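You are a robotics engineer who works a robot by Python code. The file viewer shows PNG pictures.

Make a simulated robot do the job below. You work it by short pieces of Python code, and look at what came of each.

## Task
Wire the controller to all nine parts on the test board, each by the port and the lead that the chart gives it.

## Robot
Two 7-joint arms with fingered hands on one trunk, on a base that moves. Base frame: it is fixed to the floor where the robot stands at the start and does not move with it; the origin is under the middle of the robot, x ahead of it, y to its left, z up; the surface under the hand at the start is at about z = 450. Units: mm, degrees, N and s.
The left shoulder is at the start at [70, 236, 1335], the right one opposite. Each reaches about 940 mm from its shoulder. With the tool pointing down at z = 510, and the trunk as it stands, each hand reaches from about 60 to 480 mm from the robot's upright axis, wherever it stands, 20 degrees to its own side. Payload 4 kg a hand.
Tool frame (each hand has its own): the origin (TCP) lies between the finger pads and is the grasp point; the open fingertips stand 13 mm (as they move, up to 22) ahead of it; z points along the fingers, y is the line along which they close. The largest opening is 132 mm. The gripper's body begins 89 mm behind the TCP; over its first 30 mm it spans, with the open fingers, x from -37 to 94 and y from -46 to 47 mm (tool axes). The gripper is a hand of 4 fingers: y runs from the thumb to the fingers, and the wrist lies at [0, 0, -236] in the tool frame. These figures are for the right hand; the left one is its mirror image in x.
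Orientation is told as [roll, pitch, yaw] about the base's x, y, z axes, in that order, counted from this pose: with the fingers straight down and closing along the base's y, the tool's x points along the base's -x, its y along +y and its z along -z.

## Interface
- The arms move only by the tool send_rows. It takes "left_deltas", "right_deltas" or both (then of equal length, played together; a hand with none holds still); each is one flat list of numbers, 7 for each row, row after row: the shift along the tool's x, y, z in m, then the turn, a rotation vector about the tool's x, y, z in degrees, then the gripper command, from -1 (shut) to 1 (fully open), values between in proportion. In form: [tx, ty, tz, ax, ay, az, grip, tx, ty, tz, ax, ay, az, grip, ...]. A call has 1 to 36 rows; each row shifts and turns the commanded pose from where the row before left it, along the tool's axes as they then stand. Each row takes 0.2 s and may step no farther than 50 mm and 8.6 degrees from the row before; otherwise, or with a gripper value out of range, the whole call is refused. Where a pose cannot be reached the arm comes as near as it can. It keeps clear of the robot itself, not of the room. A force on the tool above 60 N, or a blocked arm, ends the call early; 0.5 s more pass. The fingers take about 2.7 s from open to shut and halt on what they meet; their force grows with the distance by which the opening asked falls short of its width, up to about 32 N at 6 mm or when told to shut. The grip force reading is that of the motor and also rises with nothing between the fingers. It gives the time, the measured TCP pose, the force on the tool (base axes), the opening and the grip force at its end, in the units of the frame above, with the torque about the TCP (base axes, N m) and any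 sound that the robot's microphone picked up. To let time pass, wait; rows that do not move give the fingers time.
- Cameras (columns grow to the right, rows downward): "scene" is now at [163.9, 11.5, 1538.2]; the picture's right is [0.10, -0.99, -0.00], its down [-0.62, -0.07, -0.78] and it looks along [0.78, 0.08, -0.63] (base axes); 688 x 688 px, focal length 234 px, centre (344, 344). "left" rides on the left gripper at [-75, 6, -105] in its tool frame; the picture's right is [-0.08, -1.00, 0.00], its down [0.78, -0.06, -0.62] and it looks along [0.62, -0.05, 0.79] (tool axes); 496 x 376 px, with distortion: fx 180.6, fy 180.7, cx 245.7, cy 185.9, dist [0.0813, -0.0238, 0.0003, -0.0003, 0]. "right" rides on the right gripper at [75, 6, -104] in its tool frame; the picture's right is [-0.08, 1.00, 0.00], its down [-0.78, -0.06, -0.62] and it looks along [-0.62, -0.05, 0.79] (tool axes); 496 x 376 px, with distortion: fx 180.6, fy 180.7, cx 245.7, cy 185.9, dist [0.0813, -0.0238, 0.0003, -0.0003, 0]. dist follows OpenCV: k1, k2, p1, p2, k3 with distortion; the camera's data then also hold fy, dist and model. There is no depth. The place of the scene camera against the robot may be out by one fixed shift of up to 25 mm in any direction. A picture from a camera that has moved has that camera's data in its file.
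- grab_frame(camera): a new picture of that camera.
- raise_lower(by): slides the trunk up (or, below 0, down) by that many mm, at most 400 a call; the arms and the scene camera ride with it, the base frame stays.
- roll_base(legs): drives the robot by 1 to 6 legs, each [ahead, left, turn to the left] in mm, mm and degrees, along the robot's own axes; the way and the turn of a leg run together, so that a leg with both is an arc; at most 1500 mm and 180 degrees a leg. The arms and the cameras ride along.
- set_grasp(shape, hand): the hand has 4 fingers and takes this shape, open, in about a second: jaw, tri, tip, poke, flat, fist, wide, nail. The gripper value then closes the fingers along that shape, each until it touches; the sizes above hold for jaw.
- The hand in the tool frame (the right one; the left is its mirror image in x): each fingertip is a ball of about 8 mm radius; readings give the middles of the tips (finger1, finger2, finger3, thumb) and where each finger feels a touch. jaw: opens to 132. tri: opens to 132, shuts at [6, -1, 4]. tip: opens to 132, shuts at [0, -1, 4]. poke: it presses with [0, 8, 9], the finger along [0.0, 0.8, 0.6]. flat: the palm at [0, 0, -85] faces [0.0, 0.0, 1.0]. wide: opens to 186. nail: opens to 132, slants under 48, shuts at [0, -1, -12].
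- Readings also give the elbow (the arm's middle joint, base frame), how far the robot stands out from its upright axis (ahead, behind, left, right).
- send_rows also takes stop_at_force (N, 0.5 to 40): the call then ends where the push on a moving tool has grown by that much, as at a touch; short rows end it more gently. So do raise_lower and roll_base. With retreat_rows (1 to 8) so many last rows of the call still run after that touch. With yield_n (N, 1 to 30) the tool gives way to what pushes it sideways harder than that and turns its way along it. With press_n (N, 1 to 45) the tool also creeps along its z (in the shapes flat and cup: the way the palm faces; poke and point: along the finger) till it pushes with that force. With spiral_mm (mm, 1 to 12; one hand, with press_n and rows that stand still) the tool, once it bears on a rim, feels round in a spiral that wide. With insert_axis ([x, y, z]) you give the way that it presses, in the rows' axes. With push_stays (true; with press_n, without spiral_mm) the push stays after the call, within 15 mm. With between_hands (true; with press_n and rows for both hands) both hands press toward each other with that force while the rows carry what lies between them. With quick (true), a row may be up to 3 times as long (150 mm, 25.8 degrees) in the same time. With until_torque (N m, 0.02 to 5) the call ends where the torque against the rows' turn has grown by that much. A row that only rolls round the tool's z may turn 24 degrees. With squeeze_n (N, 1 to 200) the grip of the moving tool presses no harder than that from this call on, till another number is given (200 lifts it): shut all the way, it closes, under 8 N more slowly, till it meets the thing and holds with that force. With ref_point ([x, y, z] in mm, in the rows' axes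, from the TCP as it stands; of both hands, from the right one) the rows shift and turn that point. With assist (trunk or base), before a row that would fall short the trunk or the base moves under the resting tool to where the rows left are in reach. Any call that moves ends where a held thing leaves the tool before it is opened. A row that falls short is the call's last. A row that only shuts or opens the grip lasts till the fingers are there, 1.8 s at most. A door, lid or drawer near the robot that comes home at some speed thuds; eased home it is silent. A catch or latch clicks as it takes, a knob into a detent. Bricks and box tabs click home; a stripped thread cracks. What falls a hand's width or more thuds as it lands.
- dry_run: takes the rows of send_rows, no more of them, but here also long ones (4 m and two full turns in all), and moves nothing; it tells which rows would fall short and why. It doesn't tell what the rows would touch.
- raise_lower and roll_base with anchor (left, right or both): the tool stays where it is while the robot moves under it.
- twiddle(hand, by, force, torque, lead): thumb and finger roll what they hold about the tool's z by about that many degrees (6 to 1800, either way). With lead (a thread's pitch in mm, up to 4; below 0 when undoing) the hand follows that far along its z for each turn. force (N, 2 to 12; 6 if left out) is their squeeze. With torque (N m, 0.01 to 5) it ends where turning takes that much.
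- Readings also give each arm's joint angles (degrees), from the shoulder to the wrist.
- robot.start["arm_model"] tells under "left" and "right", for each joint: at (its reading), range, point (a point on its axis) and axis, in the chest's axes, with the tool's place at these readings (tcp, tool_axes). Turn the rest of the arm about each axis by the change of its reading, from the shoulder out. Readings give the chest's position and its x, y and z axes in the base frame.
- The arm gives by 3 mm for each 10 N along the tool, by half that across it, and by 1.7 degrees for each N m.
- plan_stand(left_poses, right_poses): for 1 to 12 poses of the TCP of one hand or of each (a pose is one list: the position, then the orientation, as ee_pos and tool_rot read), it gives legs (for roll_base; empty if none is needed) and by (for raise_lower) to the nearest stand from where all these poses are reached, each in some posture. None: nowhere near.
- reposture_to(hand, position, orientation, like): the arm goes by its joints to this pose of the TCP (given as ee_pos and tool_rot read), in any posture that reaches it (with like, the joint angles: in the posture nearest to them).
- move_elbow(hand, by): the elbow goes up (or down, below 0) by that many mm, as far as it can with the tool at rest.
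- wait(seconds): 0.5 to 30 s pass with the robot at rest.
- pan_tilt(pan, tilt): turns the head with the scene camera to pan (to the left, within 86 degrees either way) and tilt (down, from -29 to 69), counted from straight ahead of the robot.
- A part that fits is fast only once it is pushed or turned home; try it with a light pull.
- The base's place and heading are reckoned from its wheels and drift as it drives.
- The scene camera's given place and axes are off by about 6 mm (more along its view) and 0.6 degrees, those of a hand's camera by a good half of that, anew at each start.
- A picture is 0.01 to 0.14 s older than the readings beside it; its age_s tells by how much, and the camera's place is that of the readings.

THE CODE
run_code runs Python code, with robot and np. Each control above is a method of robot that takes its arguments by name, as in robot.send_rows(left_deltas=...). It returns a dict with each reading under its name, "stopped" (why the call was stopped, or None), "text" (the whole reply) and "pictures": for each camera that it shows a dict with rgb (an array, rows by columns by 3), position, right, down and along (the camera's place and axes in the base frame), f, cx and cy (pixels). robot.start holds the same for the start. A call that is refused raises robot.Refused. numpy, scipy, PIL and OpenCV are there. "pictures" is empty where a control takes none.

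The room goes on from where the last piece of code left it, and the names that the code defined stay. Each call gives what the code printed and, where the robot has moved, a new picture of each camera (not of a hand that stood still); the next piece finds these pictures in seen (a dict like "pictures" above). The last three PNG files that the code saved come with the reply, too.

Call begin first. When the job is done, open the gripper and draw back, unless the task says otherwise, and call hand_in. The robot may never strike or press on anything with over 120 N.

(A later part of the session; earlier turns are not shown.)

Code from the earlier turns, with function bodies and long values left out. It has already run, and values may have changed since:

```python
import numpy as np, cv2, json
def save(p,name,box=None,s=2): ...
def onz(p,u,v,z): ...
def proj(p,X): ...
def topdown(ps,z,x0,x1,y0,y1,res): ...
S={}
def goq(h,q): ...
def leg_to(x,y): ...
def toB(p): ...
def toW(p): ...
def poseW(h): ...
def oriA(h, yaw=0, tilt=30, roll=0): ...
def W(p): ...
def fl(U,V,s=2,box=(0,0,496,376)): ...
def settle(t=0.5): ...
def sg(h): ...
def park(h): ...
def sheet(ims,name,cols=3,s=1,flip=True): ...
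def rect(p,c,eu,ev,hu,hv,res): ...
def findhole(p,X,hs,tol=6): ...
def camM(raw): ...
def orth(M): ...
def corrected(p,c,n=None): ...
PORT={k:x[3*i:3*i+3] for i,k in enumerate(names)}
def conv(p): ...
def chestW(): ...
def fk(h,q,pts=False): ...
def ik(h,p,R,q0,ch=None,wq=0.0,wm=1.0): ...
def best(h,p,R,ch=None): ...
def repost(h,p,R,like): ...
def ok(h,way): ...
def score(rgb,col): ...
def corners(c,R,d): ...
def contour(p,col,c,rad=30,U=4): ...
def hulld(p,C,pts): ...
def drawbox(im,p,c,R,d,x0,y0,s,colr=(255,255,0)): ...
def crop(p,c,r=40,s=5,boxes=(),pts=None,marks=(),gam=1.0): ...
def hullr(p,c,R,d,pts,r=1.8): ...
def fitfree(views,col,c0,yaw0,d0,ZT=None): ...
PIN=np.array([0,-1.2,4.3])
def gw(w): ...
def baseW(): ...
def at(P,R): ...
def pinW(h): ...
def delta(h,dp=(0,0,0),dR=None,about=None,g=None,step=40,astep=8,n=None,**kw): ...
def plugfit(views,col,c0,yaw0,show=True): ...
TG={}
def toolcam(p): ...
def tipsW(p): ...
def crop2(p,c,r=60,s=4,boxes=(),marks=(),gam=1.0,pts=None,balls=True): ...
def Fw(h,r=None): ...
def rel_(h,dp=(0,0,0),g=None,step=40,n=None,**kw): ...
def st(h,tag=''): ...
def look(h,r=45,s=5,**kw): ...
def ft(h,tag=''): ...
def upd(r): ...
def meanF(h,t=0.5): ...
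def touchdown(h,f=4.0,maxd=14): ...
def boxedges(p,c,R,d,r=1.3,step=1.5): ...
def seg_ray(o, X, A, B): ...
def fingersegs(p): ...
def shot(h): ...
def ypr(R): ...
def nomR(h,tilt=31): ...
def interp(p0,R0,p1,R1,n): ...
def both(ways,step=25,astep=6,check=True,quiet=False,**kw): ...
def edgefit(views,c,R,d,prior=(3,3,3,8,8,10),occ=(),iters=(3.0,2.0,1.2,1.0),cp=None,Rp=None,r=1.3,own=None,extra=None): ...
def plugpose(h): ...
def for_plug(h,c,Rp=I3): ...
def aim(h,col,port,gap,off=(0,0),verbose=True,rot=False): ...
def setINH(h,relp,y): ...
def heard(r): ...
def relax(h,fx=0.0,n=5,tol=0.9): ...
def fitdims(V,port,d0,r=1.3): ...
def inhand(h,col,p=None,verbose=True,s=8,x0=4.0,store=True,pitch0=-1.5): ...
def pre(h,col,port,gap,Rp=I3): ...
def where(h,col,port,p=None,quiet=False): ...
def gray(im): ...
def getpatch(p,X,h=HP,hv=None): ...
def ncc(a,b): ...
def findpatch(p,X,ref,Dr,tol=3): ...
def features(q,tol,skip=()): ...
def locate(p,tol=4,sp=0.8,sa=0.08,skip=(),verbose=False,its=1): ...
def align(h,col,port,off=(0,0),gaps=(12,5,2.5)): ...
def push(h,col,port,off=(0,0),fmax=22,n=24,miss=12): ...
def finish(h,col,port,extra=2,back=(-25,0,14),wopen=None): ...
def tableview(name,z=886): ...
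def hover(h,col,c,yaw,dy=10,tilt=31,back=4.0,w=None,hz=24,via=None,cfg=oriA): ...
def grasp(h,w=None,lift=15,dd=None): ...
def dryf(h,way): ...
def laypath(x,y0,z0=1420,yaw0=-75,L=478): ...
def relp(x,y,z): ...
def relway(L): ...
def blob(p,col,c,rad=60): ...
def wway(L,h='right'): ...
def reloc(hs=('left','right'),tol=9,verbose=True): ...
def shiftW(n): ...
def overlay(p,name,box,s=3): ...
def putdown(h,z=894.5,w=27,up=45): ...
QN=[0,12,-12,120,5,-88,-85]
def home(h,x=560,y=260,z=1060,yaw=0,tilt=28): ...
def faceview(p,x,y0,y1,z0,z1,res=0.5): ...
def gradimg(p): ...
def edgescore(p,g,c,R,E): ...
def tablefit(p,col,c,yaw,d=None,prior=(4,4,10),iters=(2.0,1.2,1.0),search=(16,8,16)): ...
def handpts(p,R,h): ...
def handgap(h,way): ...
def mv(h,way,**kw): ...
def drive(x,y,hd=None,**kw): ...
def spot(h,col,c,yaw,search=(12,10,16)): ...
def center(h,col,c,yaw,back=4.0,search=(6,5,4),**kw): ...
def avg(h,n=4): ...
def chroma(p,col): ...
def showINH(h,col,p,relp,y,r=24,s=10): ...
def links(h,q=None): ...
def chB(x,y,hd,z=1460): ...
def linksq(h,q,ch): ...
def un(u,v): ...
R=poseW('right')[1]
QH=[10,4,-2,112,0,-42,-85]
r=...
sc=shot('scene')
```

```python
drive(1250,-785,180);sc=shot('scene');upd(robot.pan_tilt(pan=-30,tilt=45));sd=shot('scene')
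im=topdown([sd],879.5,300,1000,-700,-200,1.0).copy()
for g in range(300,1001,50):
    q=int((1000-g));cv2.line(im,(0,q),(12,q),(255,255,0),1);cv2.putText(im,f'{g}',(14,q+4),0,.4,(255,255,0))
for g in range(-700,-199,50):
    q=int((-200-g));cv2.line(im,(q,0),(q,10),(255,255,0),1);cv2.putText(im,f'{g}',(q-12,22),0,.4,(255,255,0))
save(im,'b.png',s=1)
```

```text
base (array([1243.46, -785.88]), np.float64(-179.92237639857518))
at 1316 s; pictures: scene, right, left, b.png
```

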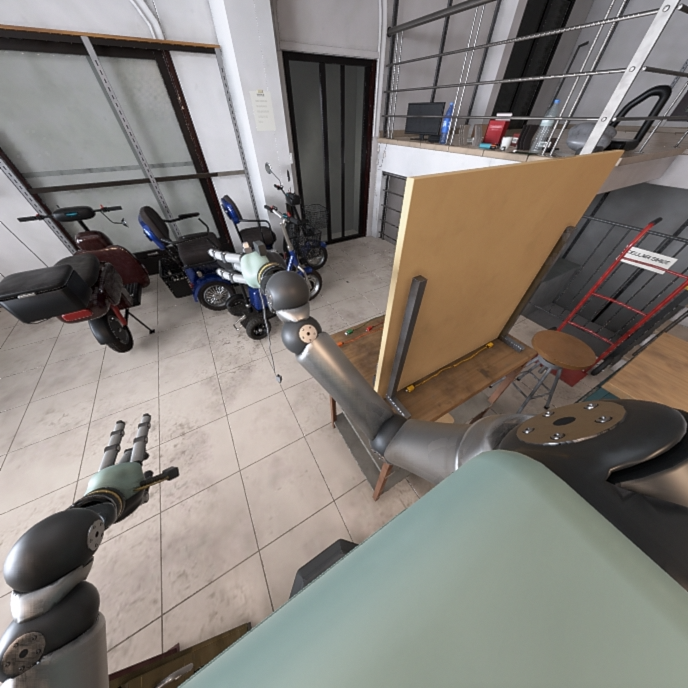

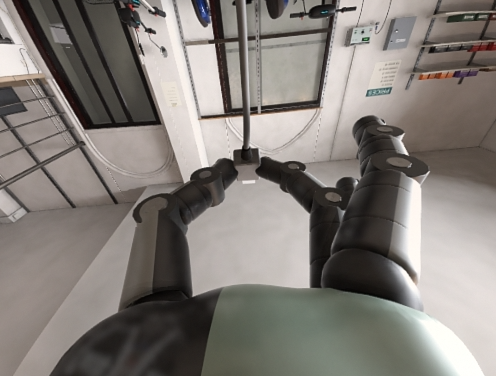

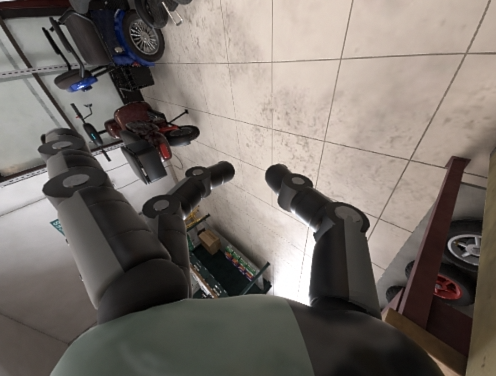

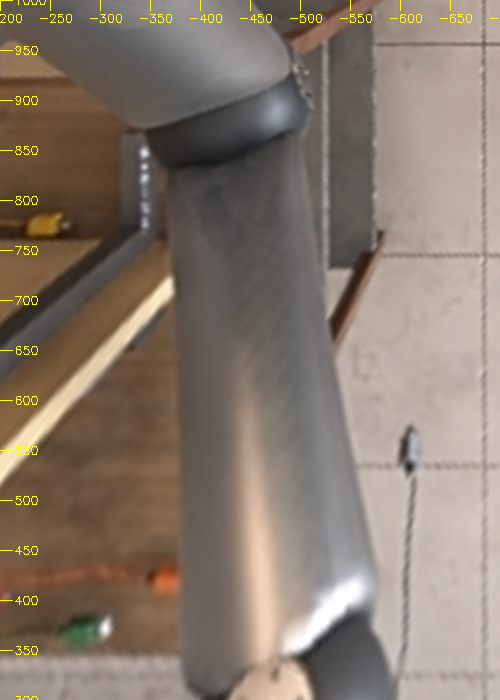

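```python
def wrap(a): return (a+180)%360-180
def _drive(x,y,hd=None,**kw):
    l=leg_to(*toB([x,y,0])[:2]);legs=[l]
    if hd is not None and abs(wrap(hd-baseW()[1]))>1.5: legs.append([0,0,float(wrap(hd-baseW()[1]))])
    r=upd(robot.roll_base(legs=legs,**kw));print('base',baseW(),r['stopped'] or '');return r
upd(robot.pan_tilt(pan=20,tilt=35))
drive(700,-785,180);drive(250,-785,180)
sc=shot('scene')
```

```text
base (array([ 694.69, -780.09]), np.float64(179.87762360142483)) 
base (array([ 233.09, -788.53]), np.float64(179.87762360142483))
at 1328 s; pictures: scene, right, left
```

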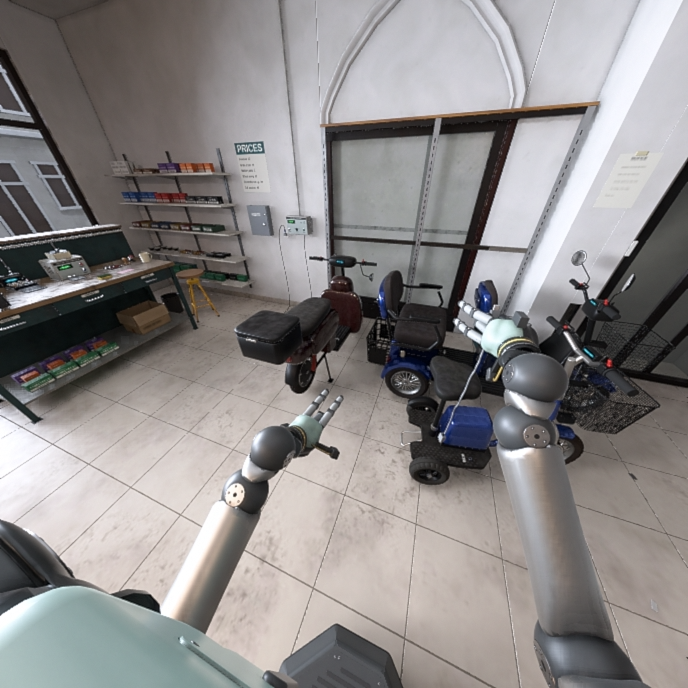

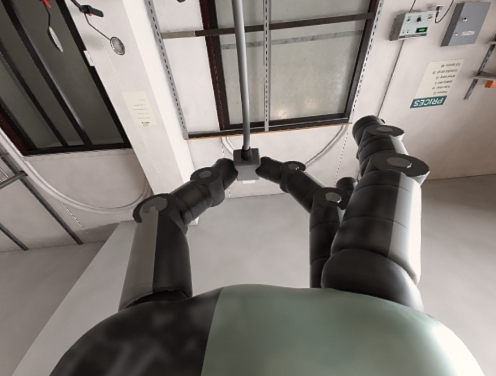

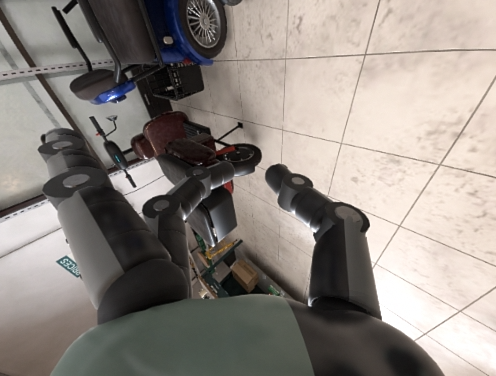

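```python
print('blue wheel',onz(sc,430,486,0).round(),onz(sc,565,462,0).round(),'red wheel',onz(sc,300,392,0).round(),'box',onz(sc,255,340,900).round(),onz(sc,255,340,1000).round(),'basket',onz(sc,620,432,600).round(),onz(sc,620,432,800).round())
```

```text
blue wheel [-812. -544.    0.] [-1318.   362.     0.] red wheel [-1260. -1772.     0.] box [ -816. -1715.   900.] [ -701. -1600.  1000.] basket [-1108.   263.   600.] [-887.   60.  800.]
at 1328 s; pictures: none, as the robot has not moved
```

```python
upd(robot.pan_tilt(pan=0,tilt=35))
drive(-10,-830,180)
r=upd(robot.roll_base(legs=[[0,0,90],[0,0,90]]));print(baseW(),r['stopped'])
drive(-300,-800,0)
mv('right',at(relp(720,-140,1435),oriA('right',0,86)),step=10)
settle(6);print(pinW('right'),np.round(S['right_joint angles']))
```

```text
base (array([  -7.83, -829.76]), np.float64(179.97762360142485)) 
(array([ -10.61, -828.91]), np.float64(-1.6223763985751702)) None
base (array([-310.  , -802.76]), np.float64(-0.3223763985751873)) 
right at [ 405.4 -947.1 1439. ] err [ 0.5 -1.5  3.7] 0.4 F [ 0.5  0.2 -0.5] w 15.1 q [  34.    6.  -26.  117.   36.  -62. -102.]  
[ 409.32 -948.17 1438.48] [  33.    6.  -26.  117.   36.  -62. -102.]
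at 1355 s; pictures: scene, right, left
```

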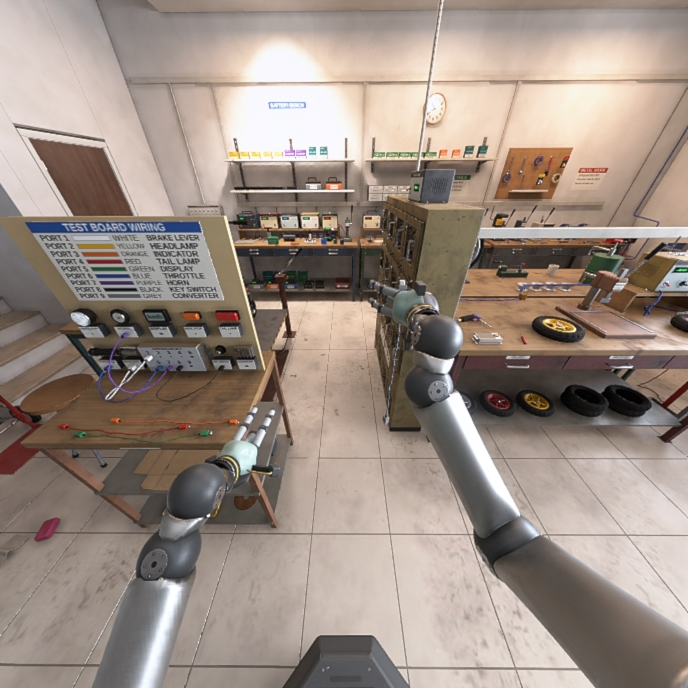

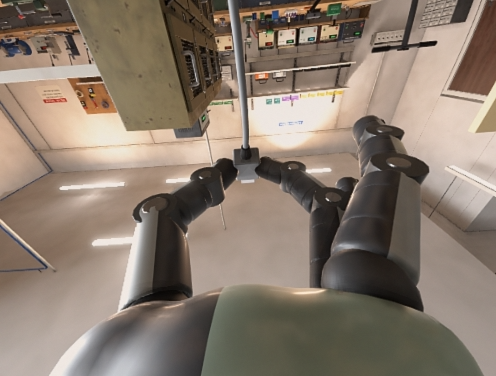

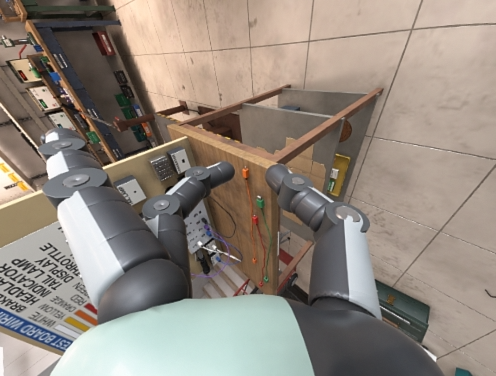

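```python
drive(-310,-200,0)
home('left',x=640,y=260,z=1060);settle(3)
lp=shot('left');print(pinW('left'))
im=lp['rgb'].copy()
for k,X in PORT.items():
    u=proj(lp,X)[0];cv2.drawMarker(im,(int(u[0]),int(u[1])),(0,255,255),cv2.MARKER_CROSS,5,1)
save(cv2.resize(im[::-1,::-1],None,fx=2.5,fy=2.5,interpolation=cv2.INTER_CUBIC),'a.png',s=1)
o,im=inhand('right','grey',x0=4,store=False);sheet([im],'b.png')
```

```text
base (array([-311.35, -201.83]), np.float64(-0.3223763985751873)) 
[ 330.17   56.04 1060.41]
right in hand [ 5.5  2.3 -5.6 -5.  -3.  -2. ]
at 1368 s; pictures: scene, right, left, a.png, b.png
```

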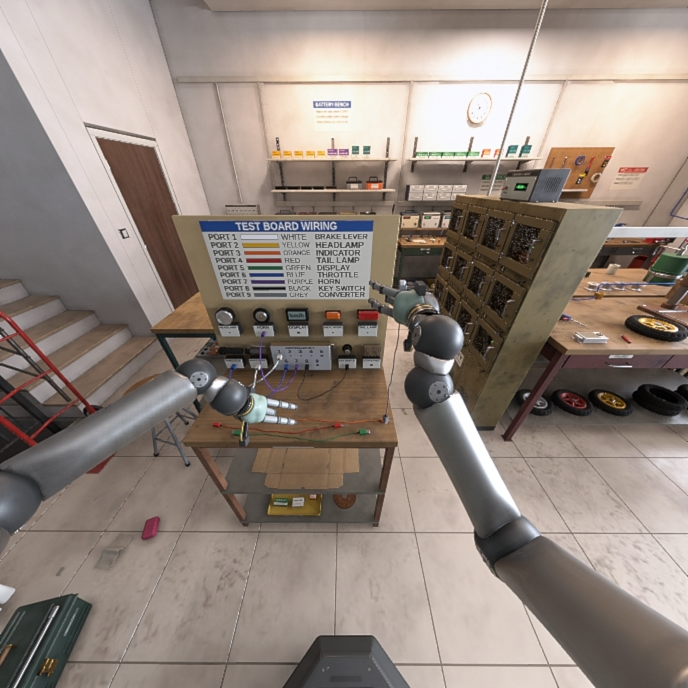

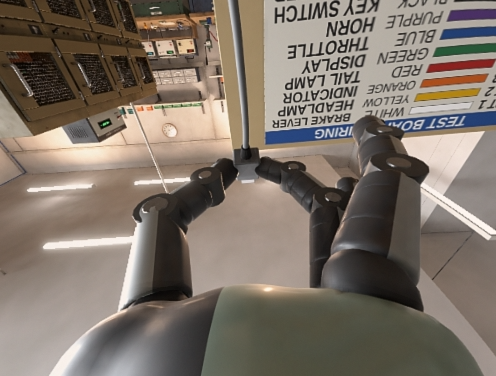

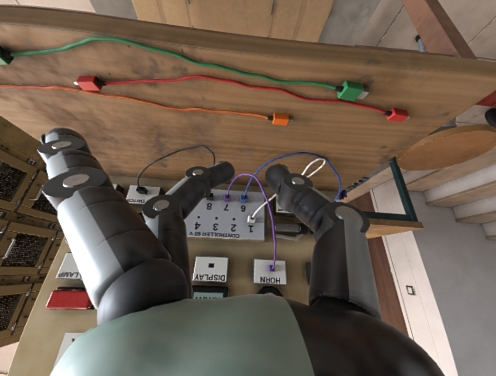

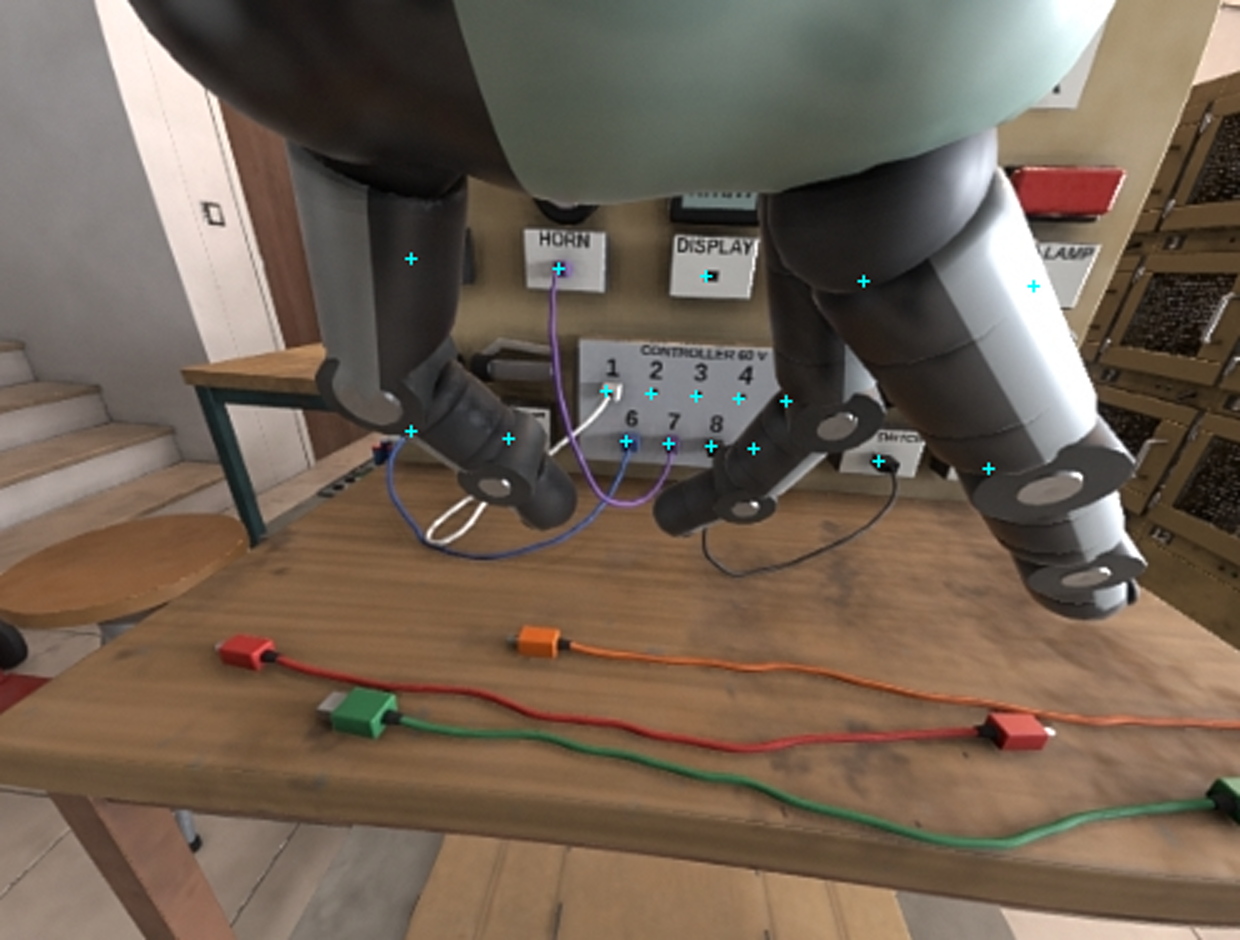

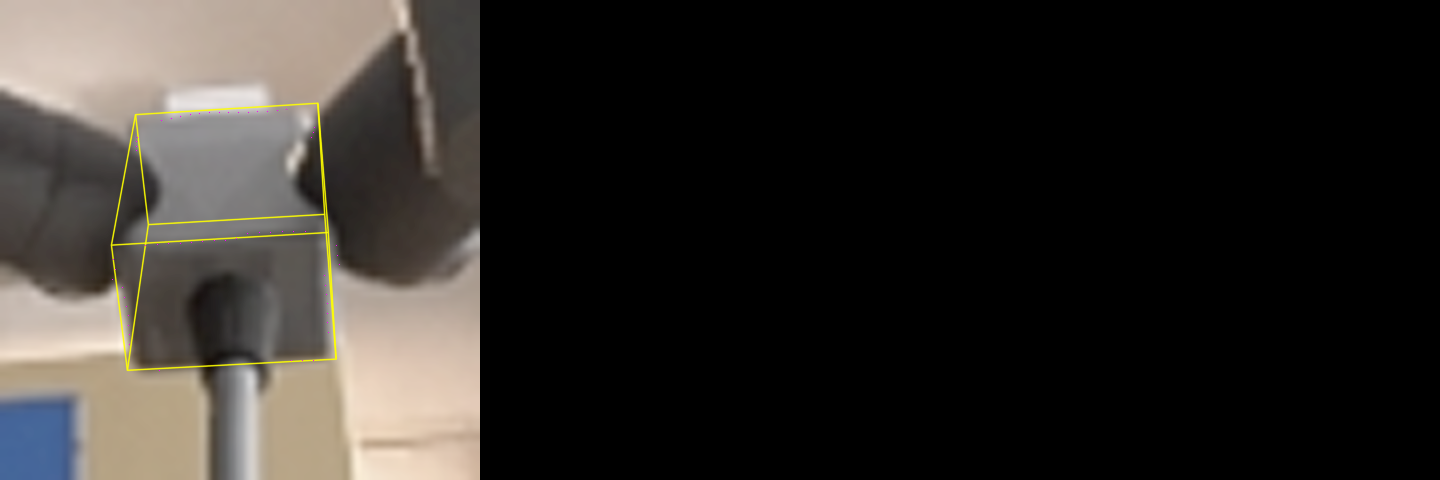

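```python
reloc(('left',),tol=6)
upd(robot.move_elbow(hand='left',by=-200));print(S['stands out'])
mv('left',at(relp(560,300,1080),oriA('left',0,28)))
drive(-215,400,0)
print(pinW('right'),S['right_grip_width'],S['stands out'])
w0=at([512,310,1420],oriA('right',-25,86))
def arc(y0,x,zs=879.5,r=492,angs=(90,80,68,55,42,30,20),yaws=(-25,-30,-38,-48,-58,-68,-76),tl=(86,80,72,62,52,43,36),dy=(30,30,25,20,12,6,0)):
    return [at([x+dx*0.9,y0-r*np.cos(np.radians(a))-dx*0.5,zs+r*np.sin(np.radians(a))],oriA('right',yw,t)) for a,yw,t,dx in zip(angs,yaws,tl,dy)]
A=arc(335,485);print([ (p+R@PIN).round().tolist() for p,R in A]);print(dryf('right',[w0]+A))
```

```text
reloc 4 [ 6.52 -5.76 -0.39] maxres 0.6 base (array([-316.52, -202.96]), np.float64(0.06570033074163462))
[733.0, 288.0, 490.0, 329.0]
base (array([-215.69,  389.65]), np.float64(0.06570033074163462)) 
[ 502.38  243.08 1437.19] 15.1 [733.0, 288.0, 588.0, 337.0]
[[512.0, 320.0, 1372.0], [512.0, 235.0, 1364.0], [508.0, 138.0, 1336.0], [503.0, 43.0, 1283.0], [496.0, -37.0, 1209.0], [490.0, -94.0, 1126.0], [485.0, -127.0, 1048.0]]
every row is in reach
at 1376 s; pictures: scene, right, left
```

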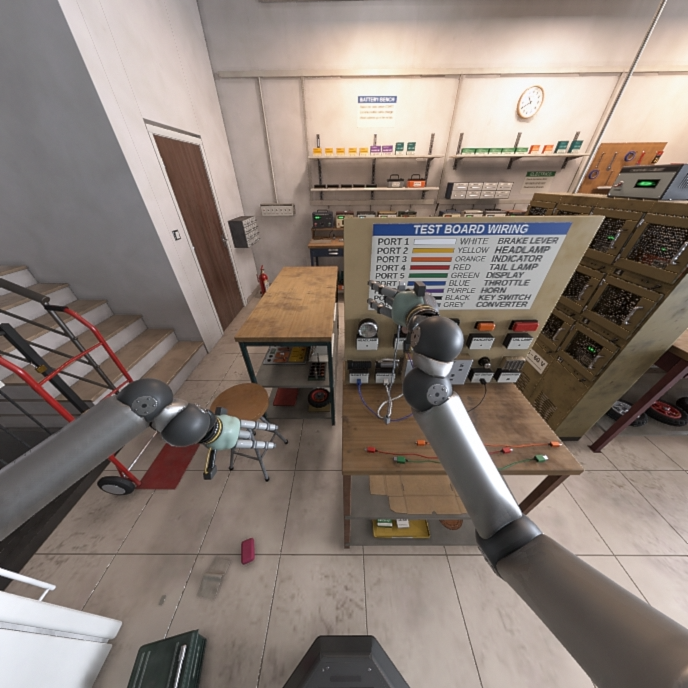

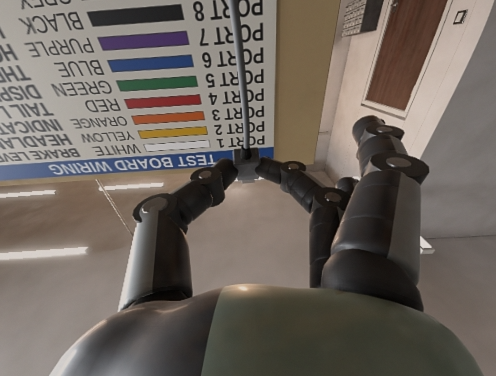

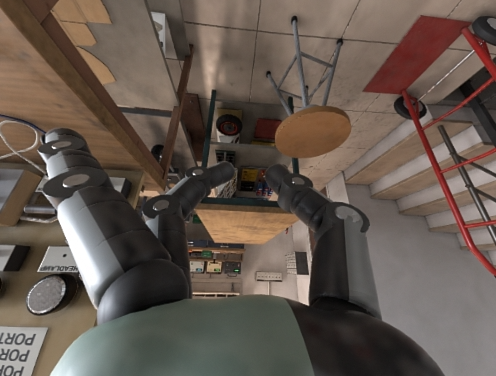

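```python
mv('right',w0,step=8)
mv('left',at([400,520,1000],oriA('left',-30,35)))
settle(10)
ims=[]
for i in range(4):
    sc=shot('scene');ims.append(crop(sc,np.array([485,330,930.]),r=35,s=5));settle(0.5)
sheet(ims,'a.png',cols=4,flip=False);print(S['right_grip_width'])
```

```text
14.9
at 1397 s; pictures: scene, right, left, a.png
```

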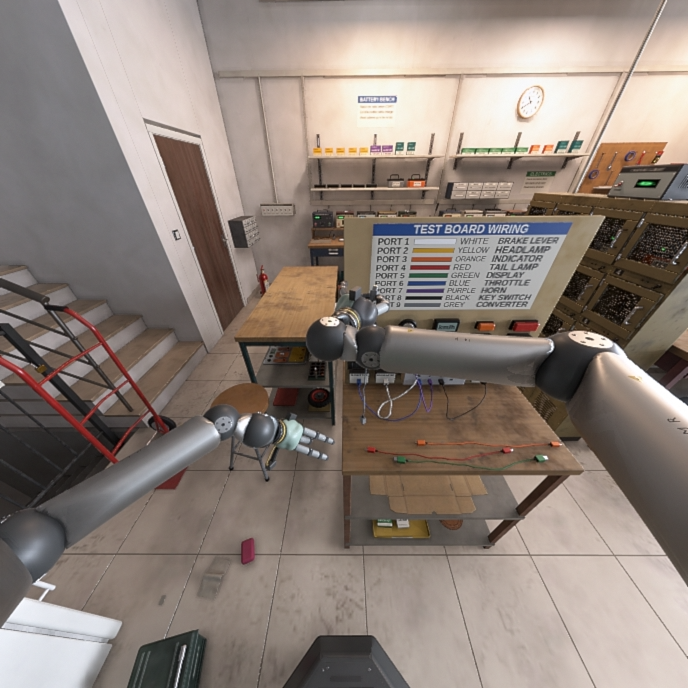

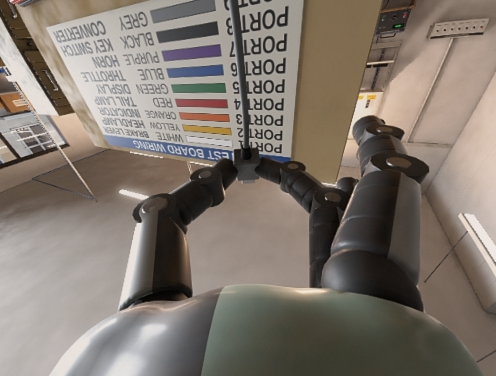

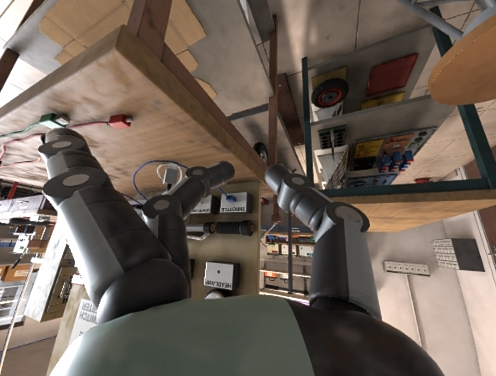

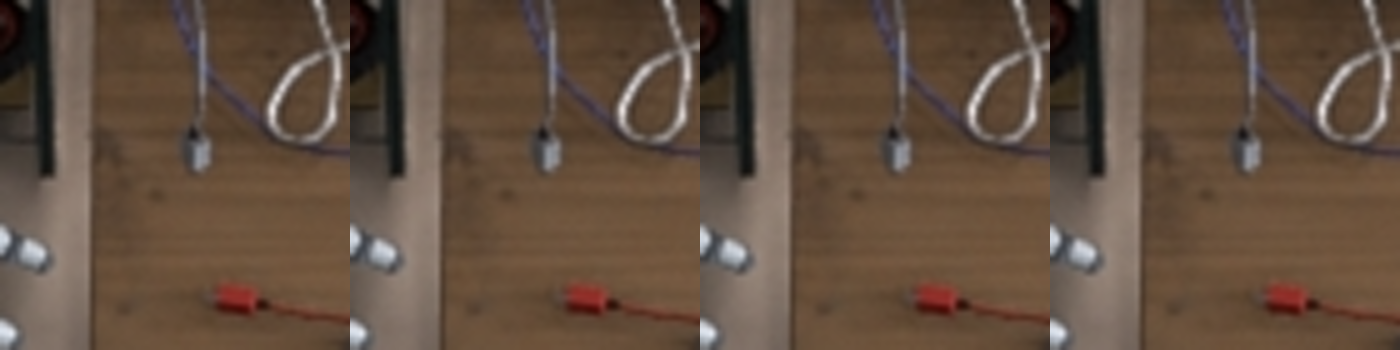

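```python
A=arc(335,474)
mv('right',A[:2],step=5,astep=2);sc=shot('scene');i1=crop(sc,np.array([485,300,890.]),r=40,s=5)
mv('right',A[2:4],step=9,astep=2);sc=shot('scene');i2=crop(sc,np.array([485,300,890.]),r=40,s=5)
mv('right',A[4:],step=12,astep=3);sc=shot('scene');i3=crop(sc,np.array([485,300,890.]),r=40,s=5)
sheet([i1,i2,i3],'a.png',flip=False);tableview('b.png');print(pinW('right'),S['right_grip_width'],np.round(S['right_joint angles']))
```

```text
[ 474.56 -130.56 1049.34] 14.9 [ 40.  26. -25.  62.  23. -88. -30.]
at 1416 s; pictures: scene, right, a.png, b.png
```

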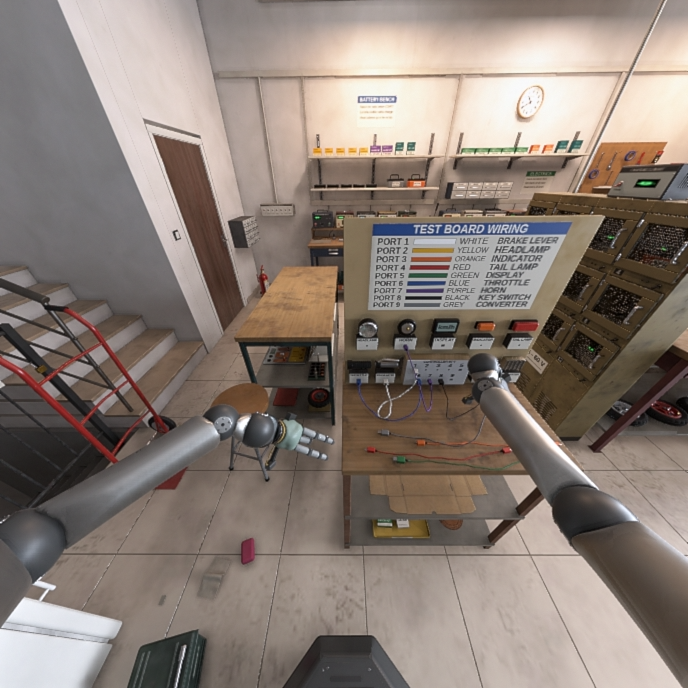

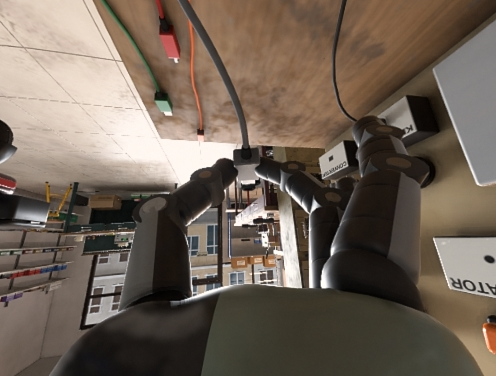

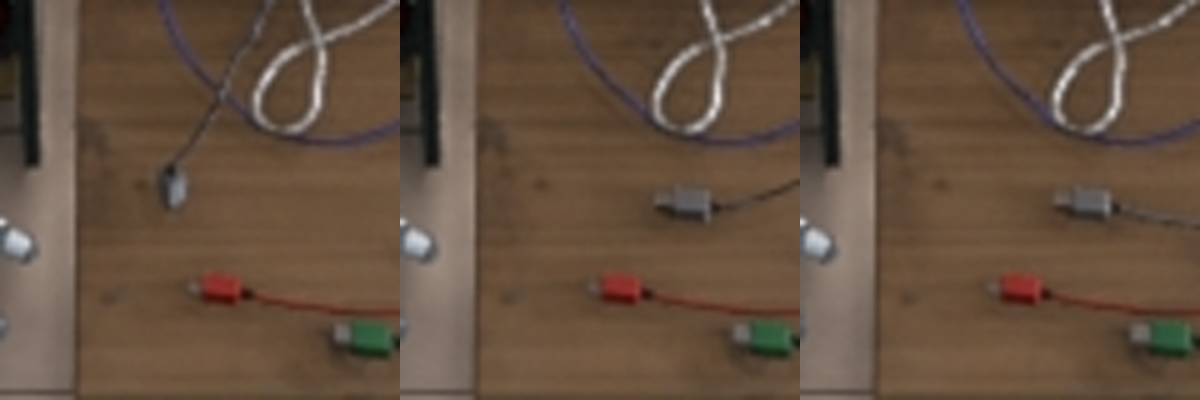

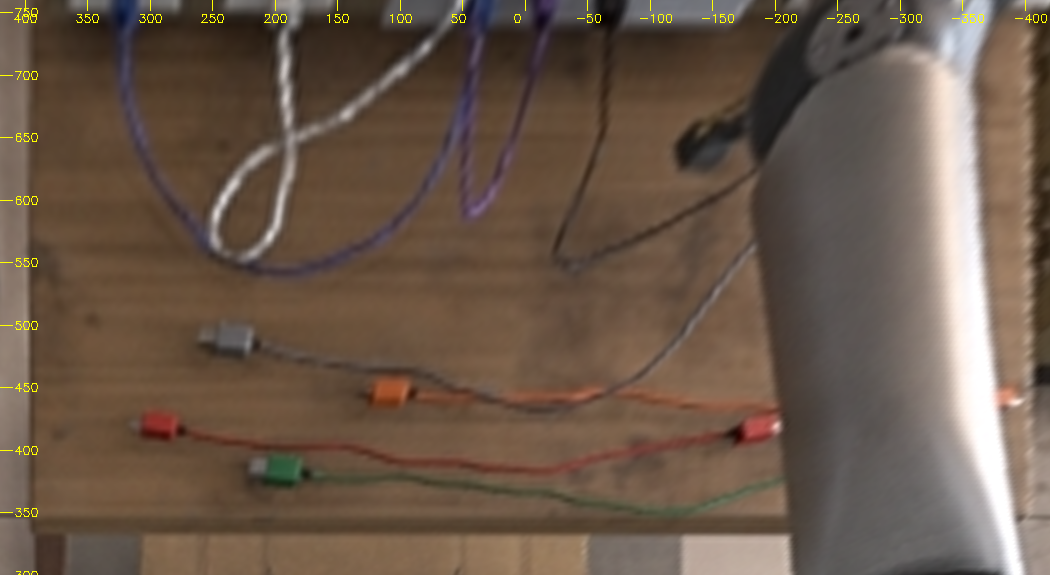

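```python
mv('left',at(relp(540,300,1100),oriA('left',0,28)));upd(robot.move_elbow(hand='left',by=-200))
mv('right',at([490,-170,1010],oriA('right',-78,33)),step=12)
drive(-70,30,0,anchor='right');settle();reloc(('left',))
print(pinW('right'),np.round(S['right_joint angles']))
mv('right',[at([488,-225,950],oriA('right',-82,31)),at([486,-240,915],oriA('right',-83,31))],step=8);settle()
tableview('b.png');print(pinW('right'),Fw('right').round(1))
```

```text
base (array([-69.01,  22.01]), np.float64(-0.23429966925834833)) 
reloc failed 0
[ 496.93 -178.84 1013.  ] [  36.   18.  -57.   87.   25. -116.    6.]
[ 484.92 -242.28  915.11] [0.3 0.6 0.1]
at 1434 s; pictures: scene, right, left, b.png
```

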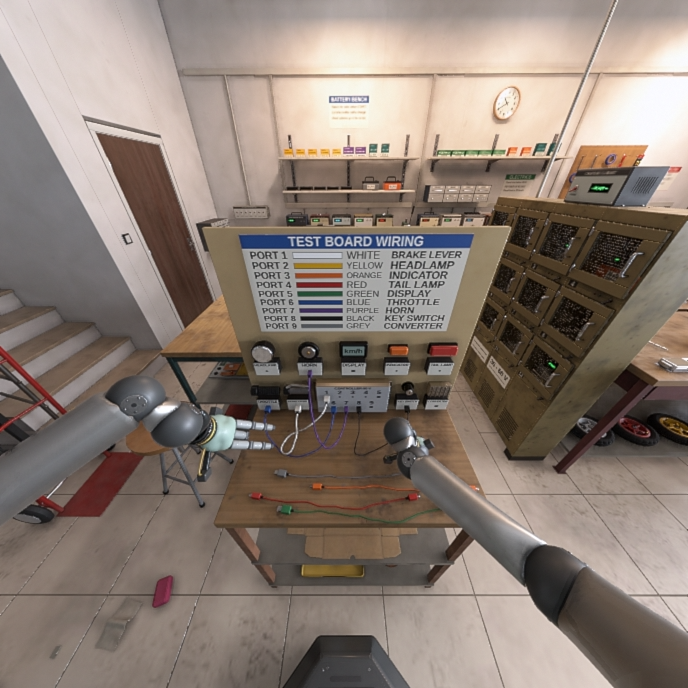

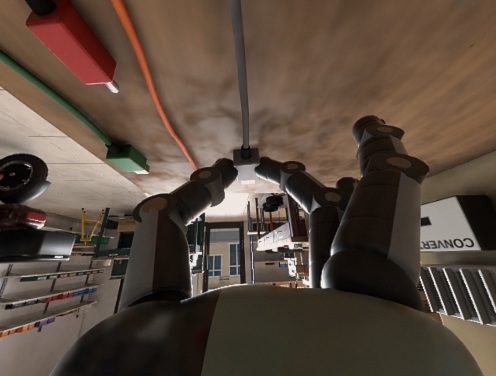

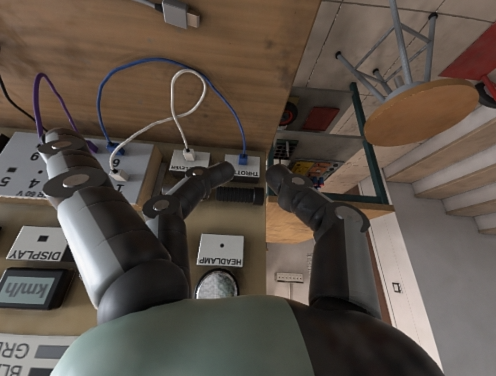

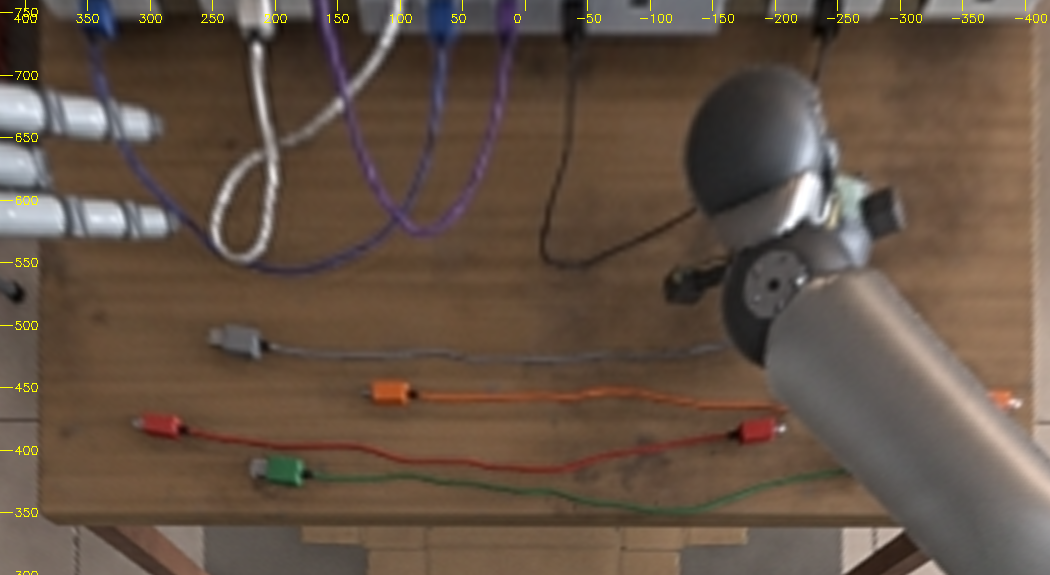

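```python
putdown('right',z=895,w=30,up=22);settle()
mv('left',at([486,226,1000],oriA('left',0,25)));settle();reloc(('left',))
cT,yT,i1=spot('left','grey',[486,226],88)
i2=center('right','grey',[485,-248],-90,5,search=(10,10,12))
sheet([i1,i2],'a.png');print(np.round(S['left_joint angles']))
```

```text
right put at [ 487.3 -240.8  901.3] [-2.3 -0.2  4.7]
reloc 14 [ 1.27 -7.52 -0.54] maxres 1.5 base (array([-70.6 ,  22.38]), np.float64(0.3029213484480806))
spot grey [482.  235.7 886.1] 80.7
right grey plug [ 493.3 -239.4  886.1] -84.2 corr [6.1 1.3 0. ] pin z 914.5
[ 47.  44. -64. 106. -71. -49.  42.]
at 1444 s; pictures: scene, right, left, a.png
```

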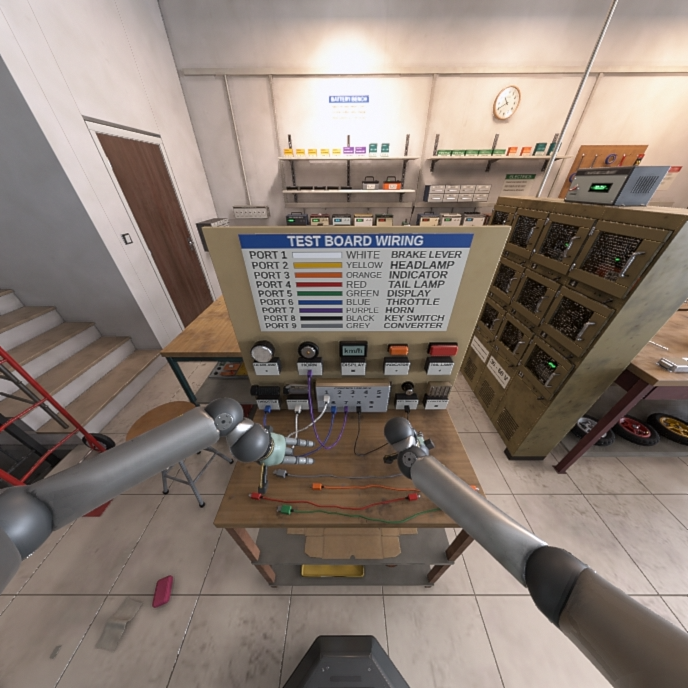

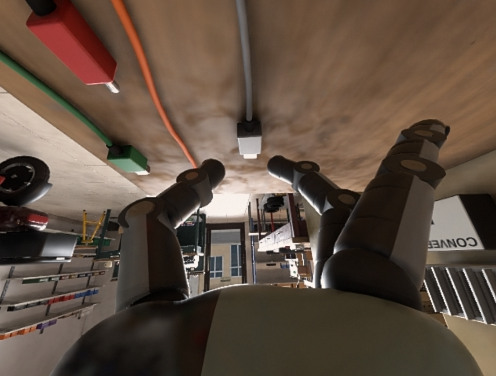

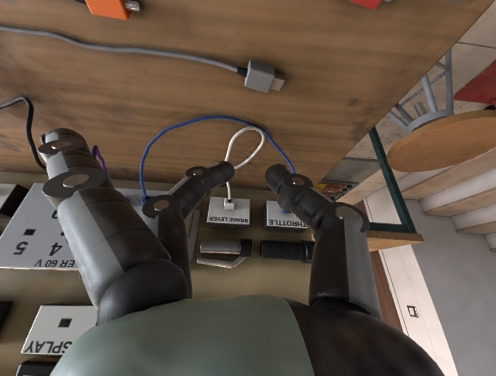

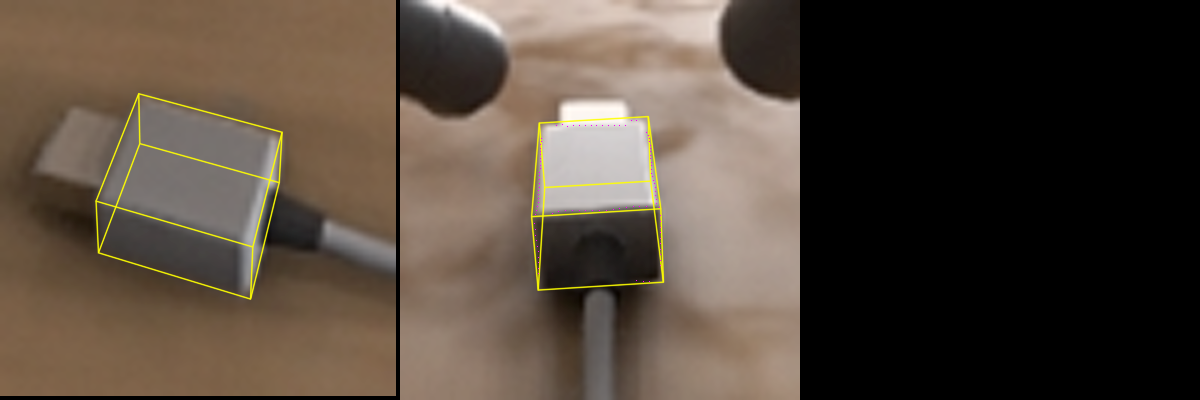

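```python
i1=hover('left','grey',cT,yT,dy=11,back=5,via=[at([482,232,960],oriA('left',40,30))])
i2=hover('right','grey',TG['right']['c'],TG['right']['yaw'],dy=10,back=5)
sheet([i1,i2],'a.png');print(np.round(S['left_joint angles']),np.round(S['right_joint angles']),Fw('left').round(1))
```

```text
left grey plug [478.9 236.8 886.1] 78.3 corr [-2.9 -0.1  0. ] pin z 918.5
right grey plug [ 492.4 -239.3  886.1] -82.8 corr [-1.3 -1.6  0. ] pin z 914.6
[  69.   12. -106.   68.  -85.  -36.  134.] [ 25.  20. -49.  81.  24. -98.  -0.] [ 0.4 -0.6 -0.6]
at 1449 s; pictures: scene, right, left, a.png
```

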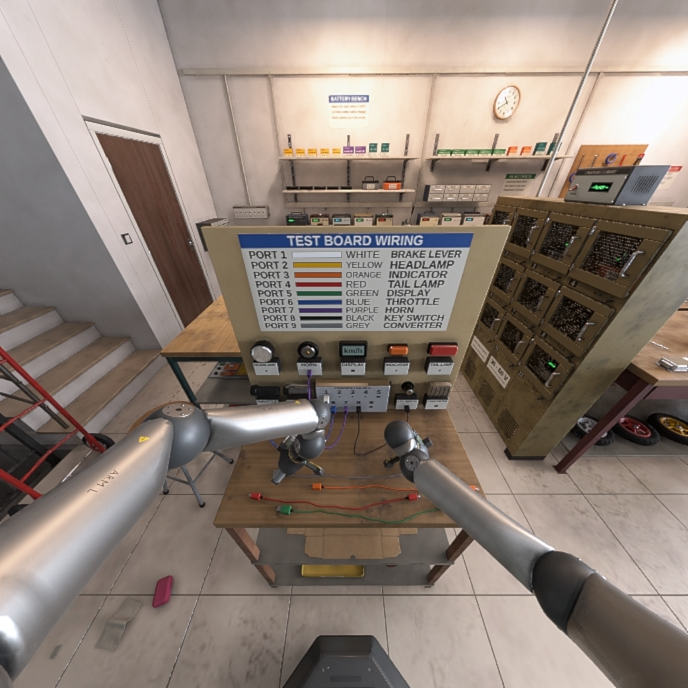

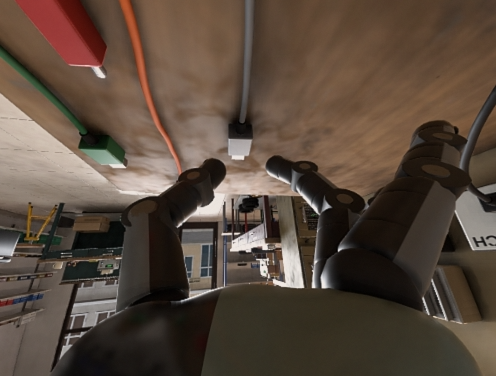

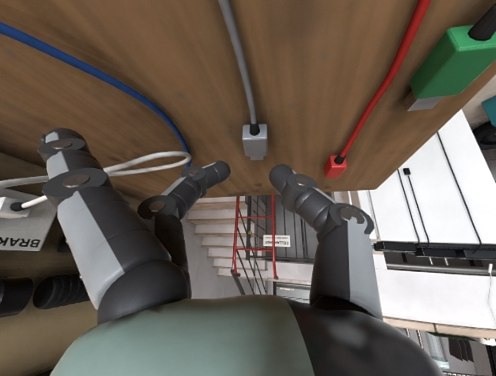

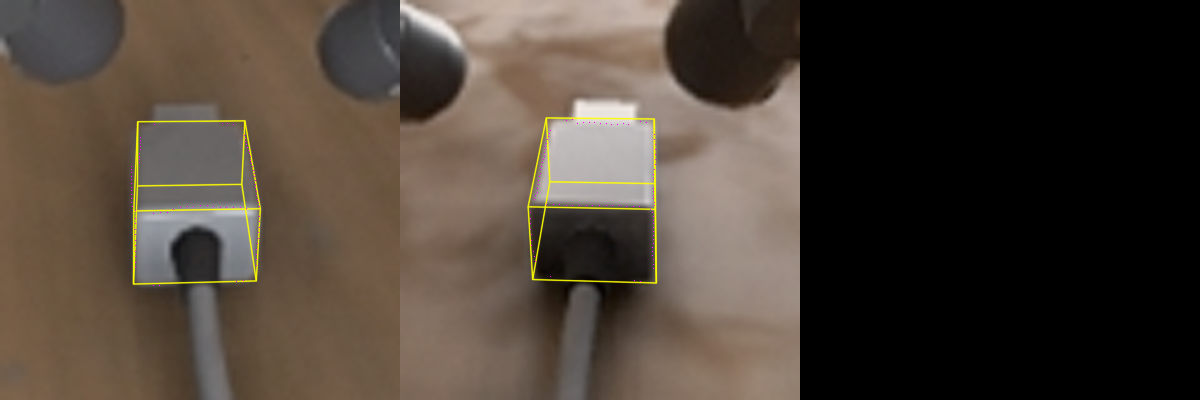

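```python
print(QN)
cT,yT=TG['left']['c'],TG['left']['yaw']
mv('left',[at([470,245,1000],oriA('left',50,30)),at([440,400,1100],oriA('left',20,30))],step=25)
p,R=at([440,400,1100],oriA('left',20,30));q,e,m=ik('left',p,R,[14,14,-31,115,32,-94,-88],wq=0.01);print(q.round(),e,m)
qs=np.array(S['left_joint angles']);print(qs)
for t in np.linspace(0,1,5): print(links('left',qs+(q-qs)*t)[[3,5,7]].round().tolist())
repost('left',p,R,q)
```

```text
[0, 12, -12, 120, 5, -88, -85]
[ -1.  15.   3. 126.  30. -98. -98.] 0.01653785588721681 16.67467151179119
[ 103.2   68.9 -122.1  125.4  -60.6  -36.2   70. ]
[[148.0, 576.0, 1480.0], [322.0, 357.0, 1310.0], [434.0, 397.0, 1106.0]]
[[217.0, 530.0, 1412.0], [348.0, 220.0, 1329.0], [535.0, 176.0, 1191.0]]
[[225.0, 473.0, 1301.0], [350.0, 147.0, 1378.0], [569.0, 94.0, 1305.0]]
[[158.0, 412.0, 1191.0], [368.0, 205.0, 1396.0], [577.0, 222.0, 1288.0]]
[[27.0, 349.0, 1126.0], [327.0, 358.0, 1308.0], [438.0, 398.0, 1104.0]]
left repost None [ 439.3  398.4 1108.1] [ -1.  14.   3. 127.  29. -99. -98.]
at 1458 s; pictures: scene, left
```

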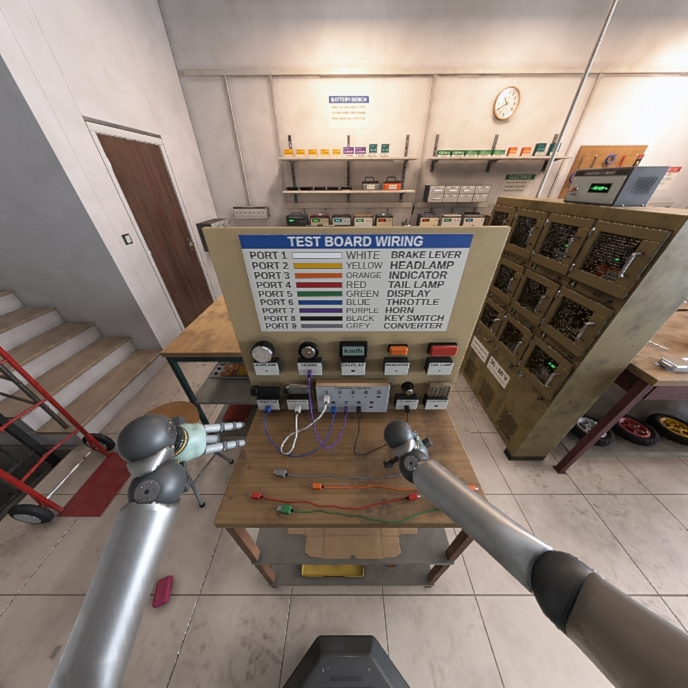

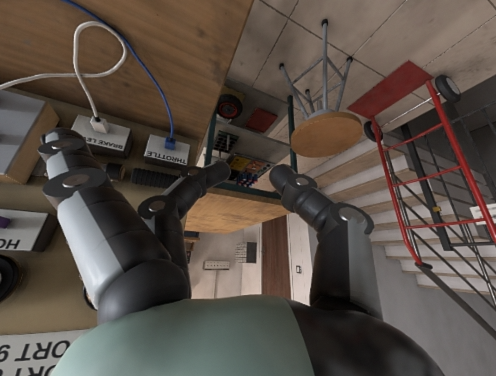

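```python
i1=hover('left','grey',cT,yT,dy=11,back=5,via=[at([475,245,1000],oriA('left',35,30))]);print(np.round(S['left_joint angles']))
ok1=np.linalg.norm(TG['left']['dd'])<6
a=grasp('left',lift=10) if ok1 else []
i2=center('right','grey',TG['right']['c'],TG['right']['yaw'],5)
b=grasp('right',lift=10)
sheet([i1]+a+[i2]+b,'a.png',cols=3)
```

```text
left grey plug [479.2 236.6 886.1] 79.9 corr [ 1.1 -0.4  0. ] pin z 915.7
[ 27.  18. -59.  82.  35. -99.  -8.]
left down: F [0.7 1.  3.1] pin [479.  230.8 890.8] [479.6 230.9 891.8] touch [None, None, None, [-5.9, -26.5, 13.6]]
held w 14.0 gf 14.4 [False, True, False, True]
right grey plug [ 491.4 -237.7  886.1] -84.4 corr [-0.9 -0.7  0. ] pin z 914.8
right down: F [-0.3  0.2  3.7] pin [ 492.6 -232.7  891.3] [ 492.9 -232.2  891.8] touch [None, None, None, [5.5, -25.9, 15.1]]
held w 15.0 gf 14.9 [False, True, False, True]
at 1484 s; pictures: scene, right, left, a.png
```

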